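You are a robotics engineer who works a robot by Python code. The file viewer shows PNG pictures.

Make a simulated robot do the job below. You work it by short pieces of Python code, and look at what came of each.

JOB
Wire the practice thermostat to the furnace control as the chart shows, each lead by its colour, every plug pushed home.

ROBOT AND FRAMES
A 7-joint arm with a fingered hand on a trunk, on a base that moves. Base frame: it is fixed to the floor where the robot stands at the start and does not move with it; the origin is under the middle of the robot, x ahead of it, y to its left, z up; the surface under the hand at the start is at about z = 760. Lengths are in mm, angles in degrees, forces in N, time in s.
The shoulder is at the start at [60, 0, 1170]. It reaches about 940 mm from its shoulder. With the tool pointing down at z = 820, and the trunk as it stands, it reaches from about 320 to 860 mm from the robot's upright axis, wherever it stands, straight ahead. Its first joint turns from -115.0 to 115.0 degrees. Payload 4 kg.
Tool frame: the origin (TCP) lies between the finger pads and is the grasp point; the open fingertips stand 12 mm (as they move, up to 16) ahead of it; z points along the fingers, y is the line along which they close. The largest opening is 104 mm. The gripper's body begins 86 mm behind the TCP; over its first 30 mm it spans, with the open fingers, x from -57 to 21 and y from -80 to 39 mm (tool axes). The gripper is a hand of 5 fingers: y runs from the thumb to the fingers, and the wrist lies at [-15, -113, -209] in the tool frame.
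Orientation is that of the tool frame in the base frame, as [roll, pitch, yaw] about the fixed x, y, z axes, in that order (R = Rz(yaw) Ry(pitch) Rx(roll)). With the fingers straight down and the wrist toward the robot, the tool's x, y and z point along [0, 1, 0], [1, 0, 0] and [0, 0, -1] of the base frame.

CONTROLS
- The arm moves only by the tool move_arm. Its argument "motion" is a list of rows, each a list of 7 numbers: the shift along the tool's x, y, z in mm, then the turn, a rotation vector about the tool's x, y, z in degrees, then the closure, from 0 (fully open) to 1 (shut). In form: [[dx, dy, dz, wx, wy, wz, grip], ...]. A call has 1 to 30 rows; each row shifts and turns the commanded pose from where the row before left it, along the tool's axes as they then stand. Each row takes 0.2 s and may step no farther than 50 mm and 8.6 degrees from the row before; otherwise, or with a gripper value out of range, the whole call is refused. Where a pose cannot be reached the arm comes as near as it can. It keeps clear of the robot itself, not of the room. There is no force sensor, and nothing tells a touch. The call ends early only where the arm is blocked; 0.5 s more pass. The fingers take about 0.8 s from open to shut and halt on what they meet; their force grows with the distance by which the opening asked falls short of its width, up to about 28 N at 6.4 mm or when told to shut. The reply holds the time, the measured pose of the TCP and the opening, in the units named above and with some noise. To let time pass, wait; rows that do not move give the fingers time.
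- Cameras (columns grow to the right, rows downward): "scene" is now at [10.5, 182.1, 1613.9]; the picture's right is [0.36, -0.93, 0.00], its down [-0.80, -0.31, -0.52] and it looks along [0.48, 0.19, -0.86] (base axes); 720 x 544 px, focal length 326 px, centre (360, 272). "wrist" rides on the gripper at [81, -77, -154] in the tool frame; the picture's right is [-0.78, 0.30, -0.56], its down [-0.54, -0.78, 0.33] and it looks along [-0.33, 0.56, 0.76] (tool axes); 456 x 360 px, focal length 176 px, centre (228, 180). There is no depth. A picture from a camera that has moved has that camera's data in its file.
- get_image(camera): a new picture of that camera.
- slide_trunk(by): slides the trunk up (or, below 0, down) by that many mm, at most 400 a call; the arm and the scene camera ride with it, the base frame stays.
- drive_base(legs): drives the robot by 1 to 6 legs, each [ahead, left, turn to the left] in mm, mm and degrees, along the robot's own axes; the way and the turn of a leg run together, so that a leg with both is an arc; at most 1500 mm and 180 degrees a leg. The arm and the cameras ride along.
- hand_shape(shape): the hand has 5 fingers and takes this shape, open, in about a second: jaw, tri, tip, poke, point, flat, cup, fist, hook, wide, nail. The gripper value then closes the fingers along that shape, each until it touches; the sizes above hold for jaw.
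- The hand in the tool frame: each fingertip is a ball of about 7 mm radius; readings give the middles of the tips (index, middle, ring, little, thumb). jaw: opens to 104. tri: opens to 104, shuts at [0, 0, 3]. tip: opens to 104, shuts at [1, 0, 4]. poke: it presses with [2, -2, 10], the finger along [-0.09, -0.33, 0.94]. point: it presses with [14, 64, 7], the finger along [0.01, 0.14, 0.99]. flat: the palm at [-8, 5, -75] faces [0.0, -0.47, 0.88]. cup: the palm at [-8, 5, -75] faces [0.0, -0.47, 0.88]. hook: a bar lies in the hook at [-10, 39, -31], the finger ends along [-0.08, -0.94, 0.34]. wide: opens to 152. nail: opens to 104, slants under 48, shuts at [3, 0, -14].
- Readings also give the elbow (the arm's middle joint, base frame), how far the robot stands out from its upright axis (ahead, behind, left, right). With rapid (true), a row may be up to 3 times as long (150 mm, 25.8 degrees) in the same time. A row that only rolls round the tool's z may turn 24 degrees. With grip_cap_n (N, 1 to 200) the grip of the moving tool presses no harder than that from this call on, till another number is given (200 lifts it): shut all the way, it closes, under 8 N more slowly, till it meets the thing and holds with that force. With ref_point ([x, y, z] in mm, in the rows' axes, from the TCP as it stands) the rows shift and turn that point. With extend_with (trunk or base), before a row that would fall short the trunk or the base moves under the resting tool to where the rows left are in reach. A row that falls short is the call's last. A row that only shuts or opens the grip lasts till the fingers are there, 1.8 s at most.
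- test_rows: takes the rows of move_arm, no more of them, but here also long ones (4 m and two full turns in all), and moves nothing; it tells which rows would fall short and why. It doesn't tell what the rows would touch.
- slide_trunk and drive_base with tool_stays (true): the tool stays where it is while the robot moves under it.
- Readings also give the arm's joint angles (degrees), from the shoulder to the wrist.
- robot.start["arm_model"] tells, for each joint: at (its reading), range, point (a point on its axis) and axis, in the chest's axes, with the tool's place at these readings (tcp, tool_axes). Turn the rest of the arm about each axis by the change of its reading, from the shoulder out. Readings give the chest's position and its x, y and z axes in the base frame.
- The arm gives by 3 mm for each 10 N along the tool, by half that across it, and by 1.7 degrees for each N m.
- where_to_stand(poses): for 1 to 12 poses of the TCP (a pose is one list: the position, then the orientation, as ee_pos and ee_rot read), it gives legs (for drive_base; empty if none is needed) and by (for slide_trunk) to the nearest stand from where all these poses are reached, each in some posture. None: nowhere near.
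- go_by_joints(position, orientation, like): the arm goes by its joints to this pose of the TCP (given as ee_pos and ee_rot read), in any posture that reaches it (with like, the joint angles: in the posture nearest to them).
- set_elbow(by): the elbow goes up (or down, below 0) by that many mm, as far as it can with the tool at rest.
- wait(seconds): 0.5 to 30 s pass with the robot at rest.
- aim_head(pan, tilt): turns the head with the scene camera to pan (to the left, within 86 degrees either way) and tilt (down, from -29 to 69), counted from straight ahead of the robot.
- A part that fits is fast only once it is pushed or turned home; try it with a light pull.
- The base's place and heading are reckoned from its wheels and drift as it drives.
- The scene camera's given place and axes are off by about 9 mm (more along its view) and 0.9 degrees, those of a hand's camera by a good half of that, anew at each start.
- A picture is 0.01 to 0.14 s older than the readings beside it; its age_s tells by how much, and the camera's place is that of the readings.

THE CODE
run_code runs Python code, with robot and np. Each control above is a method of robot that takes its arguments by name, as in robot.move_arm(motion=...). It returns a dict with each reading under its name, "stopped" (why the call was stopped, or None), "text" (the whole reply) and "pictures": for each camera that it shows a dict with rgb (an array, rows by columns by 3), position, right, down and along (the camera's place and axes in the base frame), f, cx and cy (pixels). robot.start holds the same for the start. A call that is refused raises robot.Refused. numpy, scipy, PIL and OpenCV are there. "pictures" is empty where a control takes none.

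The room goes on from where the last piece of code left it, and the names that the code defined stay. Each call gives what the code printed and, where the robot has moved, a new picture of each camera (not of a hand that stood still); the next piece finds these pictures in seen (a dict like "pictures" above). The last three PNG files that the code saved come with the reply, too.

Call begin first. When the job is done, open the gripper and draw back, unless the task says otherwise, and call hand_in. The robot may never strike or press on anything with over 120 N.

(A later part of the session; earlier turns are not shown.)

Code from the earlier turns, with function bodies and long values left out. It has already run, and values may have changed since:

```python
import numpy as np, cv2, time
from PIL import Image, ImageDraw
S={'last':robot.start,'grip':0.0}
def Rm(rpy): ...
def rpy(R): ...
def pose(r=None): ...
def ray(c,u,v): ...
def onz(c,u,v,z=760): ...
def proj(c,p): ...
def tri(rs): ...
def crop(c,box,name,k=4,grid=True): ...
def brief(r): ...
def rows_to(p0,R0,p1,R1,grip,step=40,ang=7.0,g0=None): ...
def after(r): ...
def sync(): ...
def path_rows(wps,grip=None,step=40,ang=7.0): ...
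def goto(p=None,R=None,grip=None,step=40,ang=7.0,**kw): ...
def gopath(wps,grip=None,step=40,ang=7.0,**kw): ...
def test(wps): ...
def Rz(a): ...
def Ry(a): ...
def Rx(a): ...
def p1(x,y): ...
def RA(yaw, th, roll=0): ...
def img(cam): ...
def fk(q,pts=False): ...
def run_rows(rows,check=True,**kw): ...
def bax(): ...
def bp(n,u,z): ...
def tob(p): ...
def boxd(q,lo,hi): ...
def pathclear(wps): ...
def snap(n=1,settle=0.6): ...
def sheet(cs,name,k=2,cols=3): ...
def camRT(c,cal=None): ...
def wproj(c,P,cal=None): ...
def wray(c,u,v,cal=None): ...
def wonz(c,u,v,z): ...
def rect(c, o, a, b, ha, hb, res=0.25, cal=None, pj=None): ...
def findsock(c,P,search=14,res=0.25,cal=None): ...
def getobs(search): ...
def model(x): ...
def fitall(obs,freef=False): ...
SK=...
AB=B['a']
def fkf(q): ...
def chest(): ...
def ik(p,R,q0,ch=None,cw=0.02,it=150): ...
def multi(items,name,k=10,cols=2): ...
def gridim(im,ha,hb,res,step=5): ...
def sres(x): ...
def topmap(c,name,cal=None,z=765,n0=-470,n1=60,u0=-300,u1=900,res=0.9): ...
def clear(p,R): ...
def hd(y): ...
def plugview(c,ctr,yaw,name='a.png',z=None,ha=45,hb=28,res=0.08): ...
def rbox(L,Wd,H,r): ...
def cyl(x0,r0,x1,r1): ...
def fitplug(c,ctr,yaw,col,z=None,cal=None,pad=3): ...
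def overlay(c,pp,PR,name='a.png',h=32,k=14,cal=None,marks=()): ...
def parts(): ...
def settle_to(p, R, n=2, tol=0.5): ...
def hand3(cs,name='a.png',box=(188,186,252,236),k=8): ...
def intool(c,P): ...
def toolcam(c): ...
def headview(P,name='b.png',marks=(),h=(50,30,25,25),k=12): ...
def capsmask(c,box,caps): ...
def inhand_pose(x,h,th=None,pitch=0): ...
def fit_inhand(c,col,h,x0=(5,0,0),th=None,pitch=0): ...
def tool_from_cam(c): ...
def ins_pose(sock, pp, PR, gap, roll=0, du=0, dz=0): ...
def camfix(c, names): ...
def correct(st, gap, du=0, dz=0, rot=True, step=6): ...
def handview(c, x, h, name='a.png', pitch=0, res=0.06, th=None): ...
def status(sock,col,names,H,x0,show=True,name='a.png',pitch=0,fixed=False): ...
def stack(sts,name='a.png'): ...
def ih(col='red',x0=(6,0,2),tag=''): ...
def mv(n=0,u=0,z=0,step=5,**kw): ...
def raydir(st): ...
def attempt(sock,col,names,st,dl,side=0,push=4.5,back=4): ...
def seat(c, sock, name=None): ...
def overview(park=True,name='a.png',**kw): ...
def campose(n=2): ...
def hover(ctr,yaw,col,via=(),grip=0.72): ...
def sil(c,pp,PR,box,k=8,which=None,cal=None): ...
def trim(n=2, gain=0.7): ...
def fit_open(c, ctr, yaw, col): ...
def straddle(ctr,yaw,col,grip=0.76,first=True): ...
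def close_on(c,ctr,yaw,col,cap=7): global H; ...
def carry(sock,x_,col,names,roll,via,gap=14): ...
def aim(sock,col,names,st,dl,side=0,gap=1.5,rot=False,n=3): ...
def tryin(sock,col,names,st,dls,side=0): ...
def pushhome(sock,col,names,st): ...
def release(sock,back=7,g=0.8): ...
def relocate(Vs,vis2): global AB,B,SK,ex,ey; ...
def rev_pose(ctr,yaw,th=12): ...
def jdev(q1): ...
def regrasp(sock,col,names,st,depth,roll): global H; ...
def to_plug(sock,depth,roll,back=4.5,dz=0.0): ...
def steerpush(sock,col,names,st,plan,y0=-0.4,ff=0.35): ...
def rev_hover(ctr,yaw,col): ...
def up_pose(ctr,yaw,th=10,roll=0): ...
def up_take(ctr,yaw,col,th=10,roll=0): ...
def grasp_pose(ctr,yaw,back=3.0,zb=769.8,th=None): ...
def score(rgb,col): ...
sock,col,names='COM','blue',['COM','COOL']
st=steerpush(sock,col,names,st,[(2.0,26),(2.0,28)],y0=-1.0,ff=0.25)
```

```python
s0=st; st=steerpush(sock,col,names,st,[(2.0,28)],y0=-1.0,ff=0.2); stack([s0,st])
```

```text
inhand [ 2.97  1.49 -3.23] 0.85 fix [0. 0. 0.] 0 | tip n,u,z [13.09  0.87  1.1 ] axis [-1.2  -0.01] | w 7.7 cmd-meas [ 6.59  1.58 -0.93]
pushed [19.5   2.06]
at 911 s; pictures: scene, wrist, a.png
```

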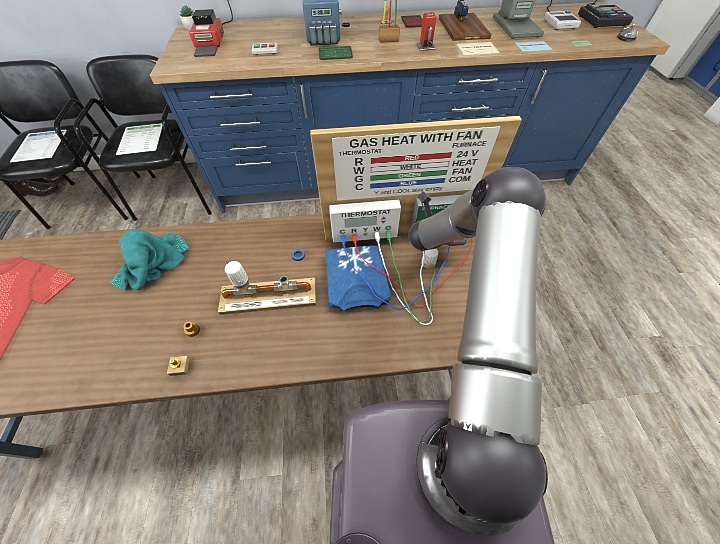

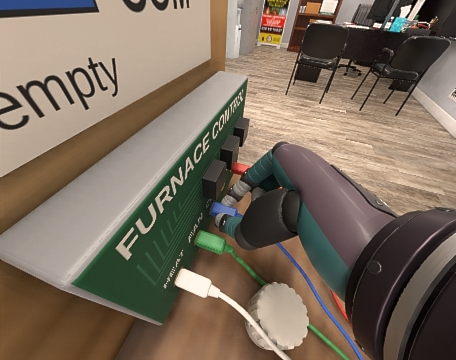

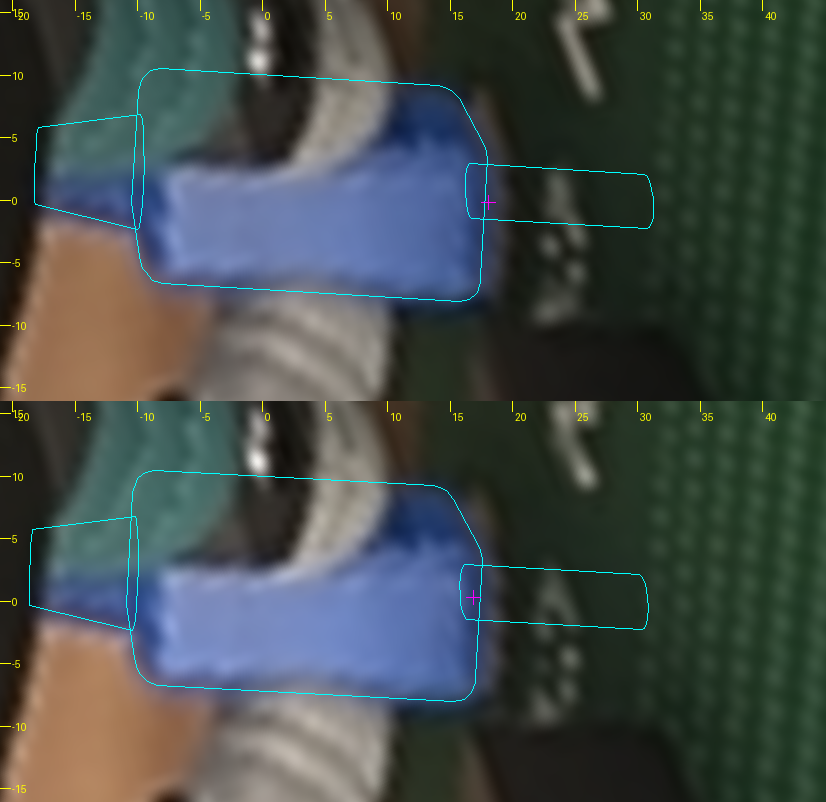

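```python
mv(-4,-1.0,0.4,step=2,check=False); c=release(sock,3.5,g=0.83); brief(S['last'])
```

```text
t 918.0 pos [683.2, -95.1, 859.7] rot [170.4, -34.1, 14.2] w 18.2 stop None 
  J [12.4, 66.2, 16.5, 87.8, 61.5, -50.2, 5.2] elbow [363.0, -46.6, 1307.6]
at 918 s; pictures: scene, wrist, b.png
```

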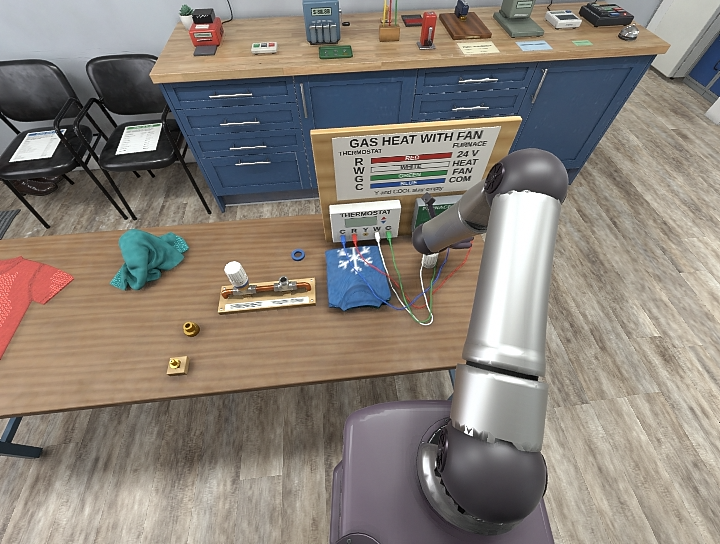

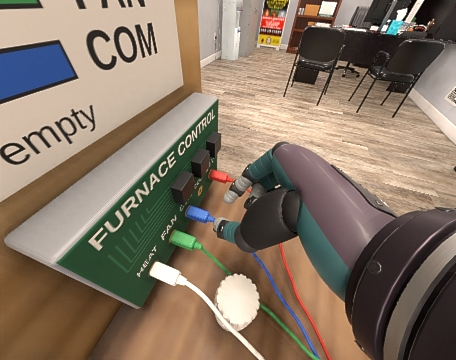

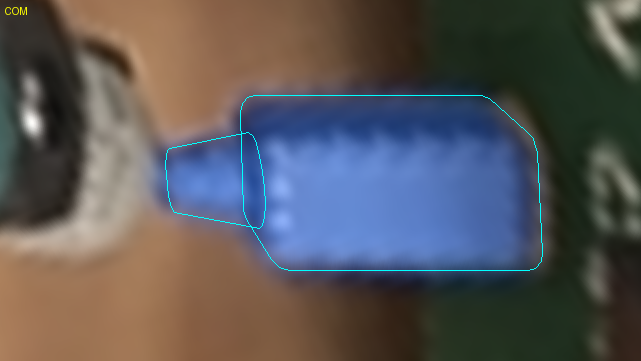

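```python
Rv=RA(AB+5,35,-5)
def look(u):
    v=[(bp(-62,u,880),Rv)]; pc=pathclear(v); t=test(v)['text'].split('\n')[0]; print(u,{k:pc[k] for k in ('board','units','cap','shirt')},t)
    assert t.startswith('every') and min(pc.values())>15
    gopath(v,step=25); return snap(4,0.5)
mv(-15,0,20,step=15)
cs={}
cs['a']=look(-200); cs['b']=look(-110)
ims=[seat(cs['b'],'HEAT'),seat(cs['b'],'FAN'),seat(cs['a'],'COM'),seat(cs['a'],[k for k in SK if k.startswith('24')][0])]
Image.fromarray(np.vstack([np.hstack(ims[:2]),np.hstack(ims[2:])])).save('a.png')
cs['c']=look(30); cs['d']=look(130)
ims=[seat(cs['d'],'C'),seat(cs['d'],'R'),seat(cs['c'],'W'),seat(cs['c'],'G')]
Image.fromarray(np.vstack([np.hstack(ims[:2]),np.hstack(ims[2:])])).save('b.png'); brief(S['last'])
```

```text
-200 {'board': 77, 'units': 50, 'cap': 57, 'shirt': 183} every row is in reach
-110 {'board': 77, 'units': 50, 'cap': 49, 'shirt': 165} every row is in reach
30 {'board': 77, 'units': 50, 'cap': 49, 'shirt': 71} every row is in reach
130 {'board': 77, 'units': 50, 'cap': 74, 'shirt': 66} every row is in reach
t 927.5 pos [644.2, 159.6, 879.3] rot [173.9, -34.9, 14.9] w 18.2 stop None 
  J [-8.8, 66.2, 28.2, 86.5, 78.2, -68.0, 4.2] elbow [365.9, 71.6, 1306.0]
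at 927 s; pictures: scene, wrist, a.png, b.png
```

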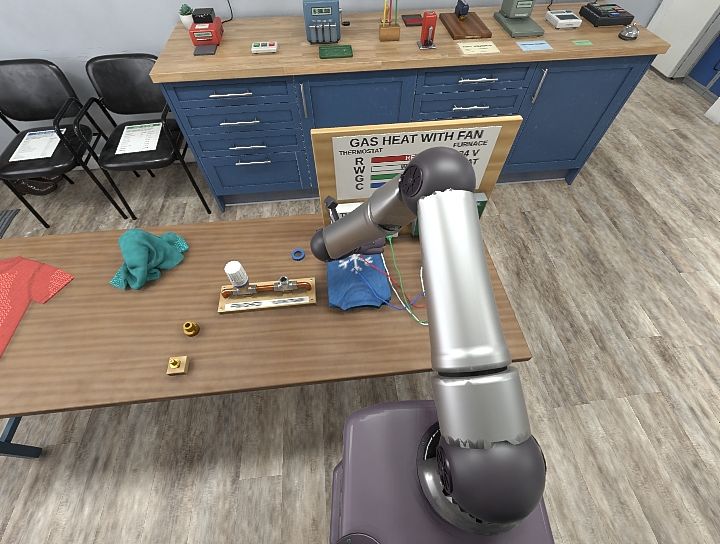

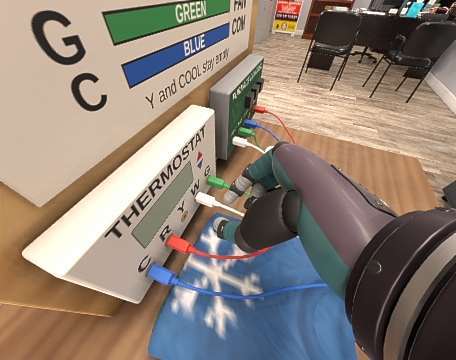

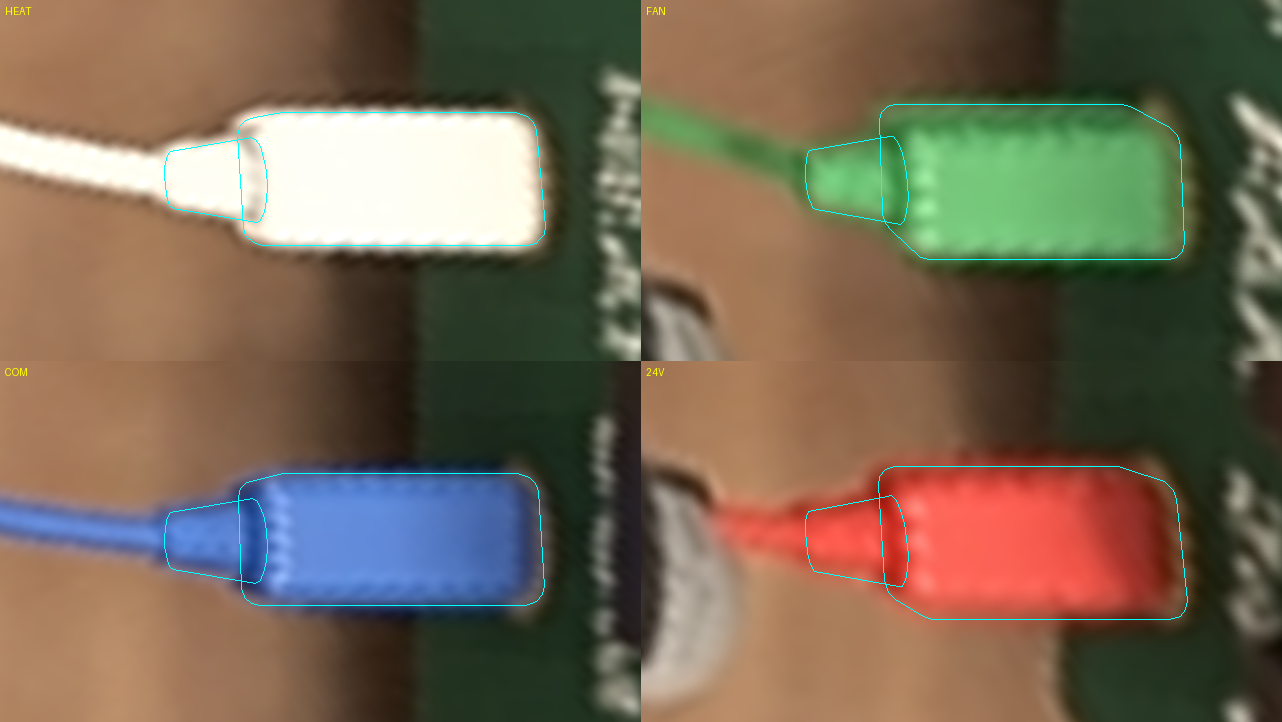

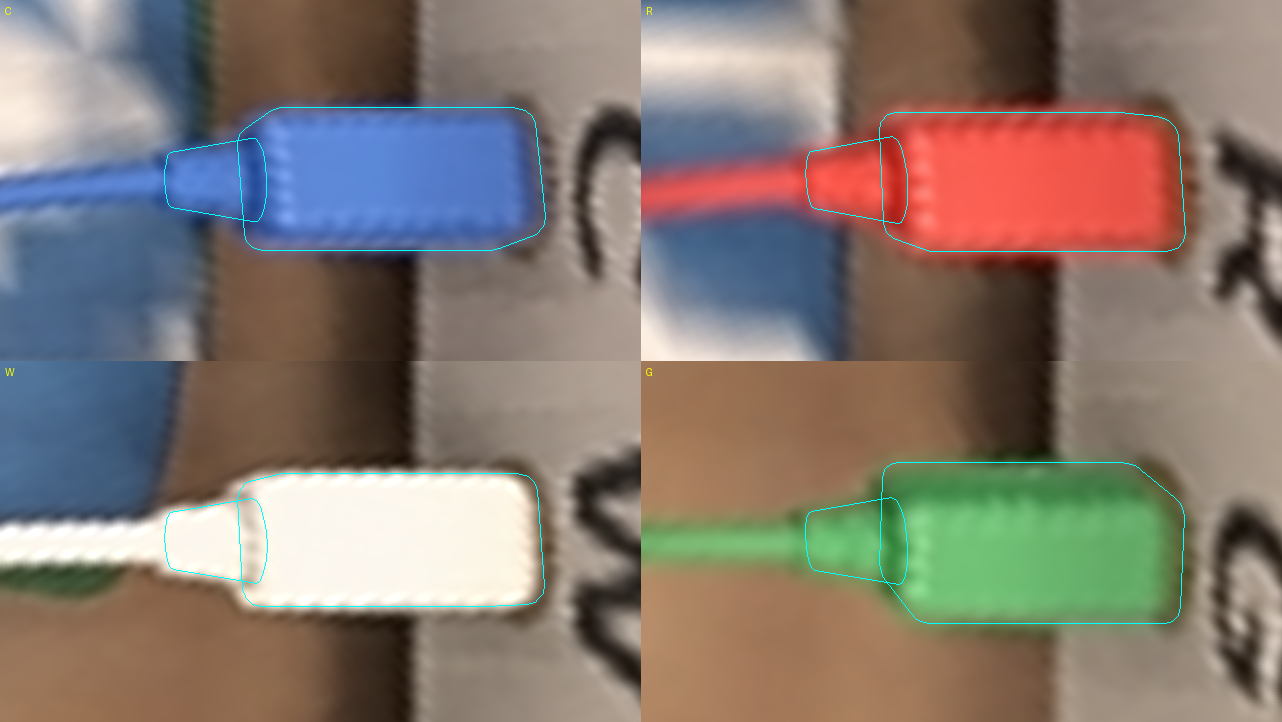

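```python
v=[(bp(-110,100,950),Rv),(bp(-170,-60,1000),RA(AB,35,0)),(bp(-200,-230,1020),RA(0,35,0))]
pc=pathclear(v); t=test(v)['text'].split('\n')[0]; print(pc,t); assert t.startswith('every') and min(pc.values())>30
gopath(v,step=35); run_rows([[0,0,0,0,0,0,0.0]],check=False); r=robot.wait(seconds=3); S['last']=r; brief(r)
s=img('scene'); topmap(s,'a.png')
s0_=robot.start['pictures']['scene']
Image.fromarray(np.hstack([s0_['rgb'],s['rgb']]).astype(np.uint8)).save('b.png')
Image.fromarray(cv2.resize(s['rgb'][105:345,290:540].astype(np.uint8),None,fx=4,fy=4,interpolation=cv2.INTER_CUBIC)).save('c.png')
```

```text
{'board': 83, 'units': 56, 'shirt': 76, 'cap': 140, 'valve': 174, 'vhead': 218, 'cloth': 459, 'pipe': 144, 'brass': 396, 'table': 114} every row is in reach
t 940.1 pos [546.3, -215.7, 1018.5] rot [-180.0, -35.0, -0.2] w 98.7 stop None 
  J [35.4, 31.9, 19.9, 113.9, 71.5, -34.2, -3.2] elbow [200.1, -82.4, 1461.6]
at 940 s; pictures: scene, wrist, a.png, b.png, c.png
```

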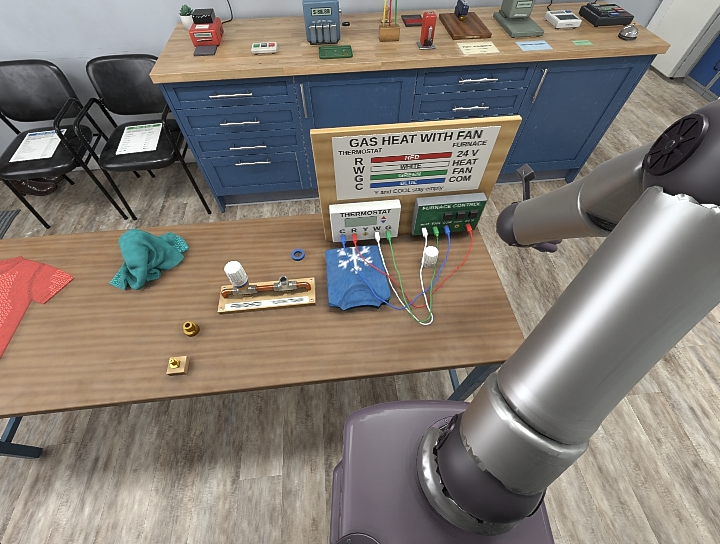

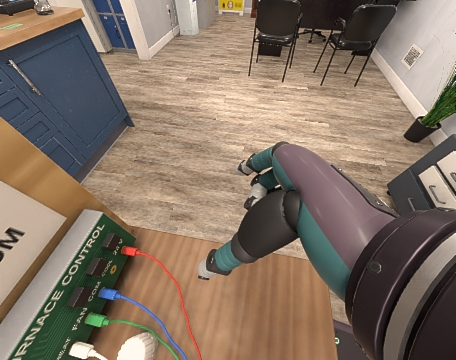

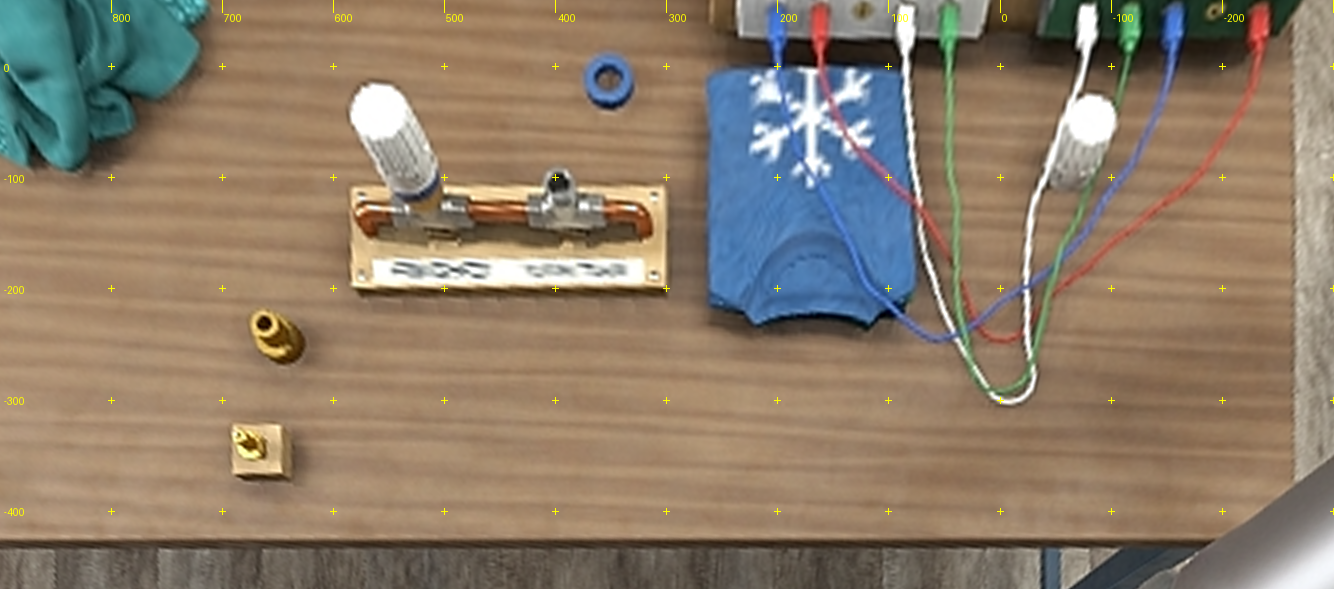

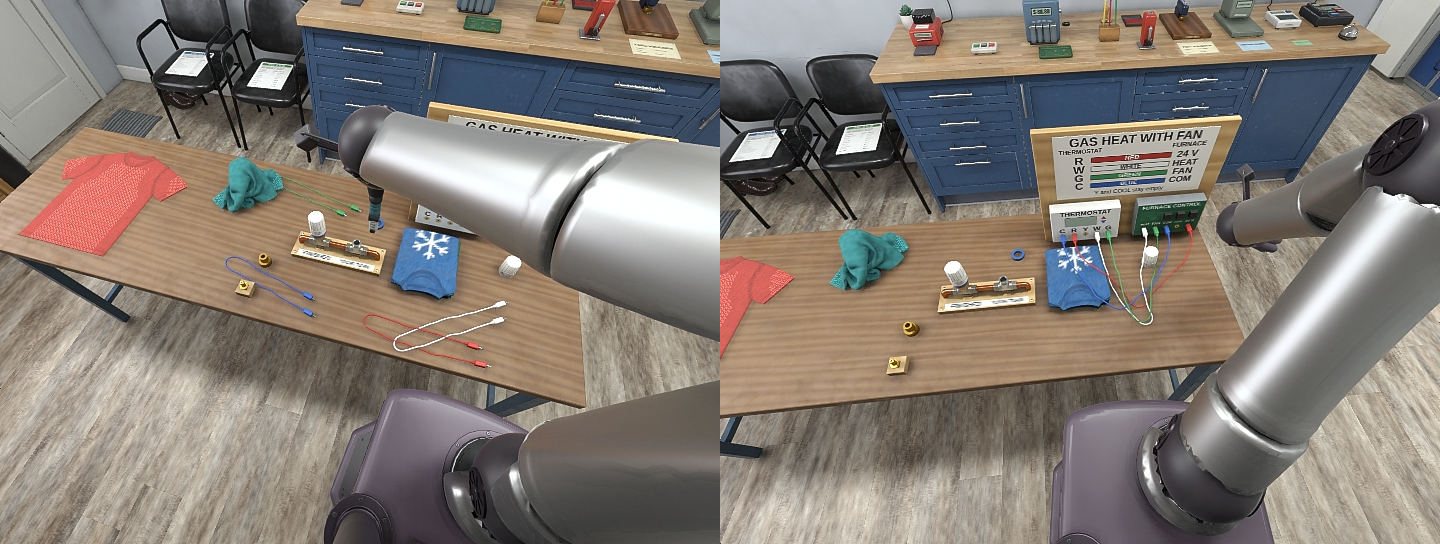

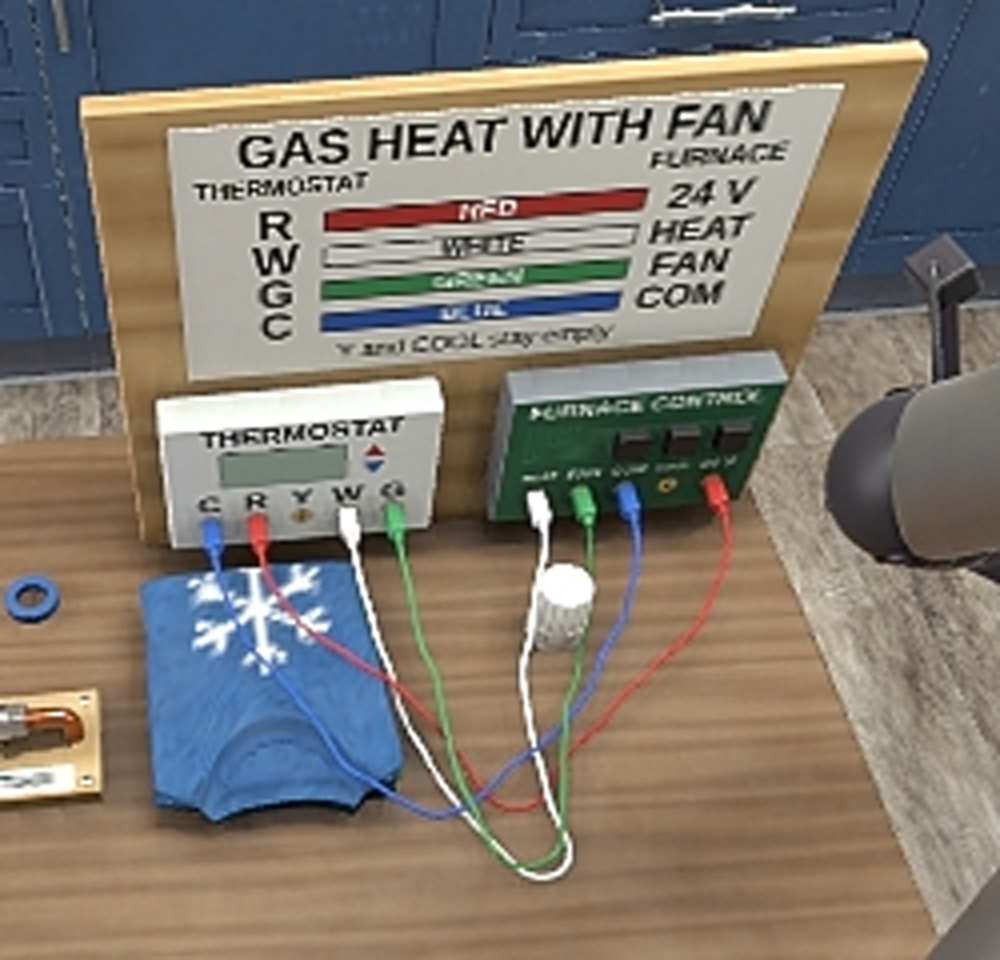

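Request:
hand_in()

```text
Handed in.
```

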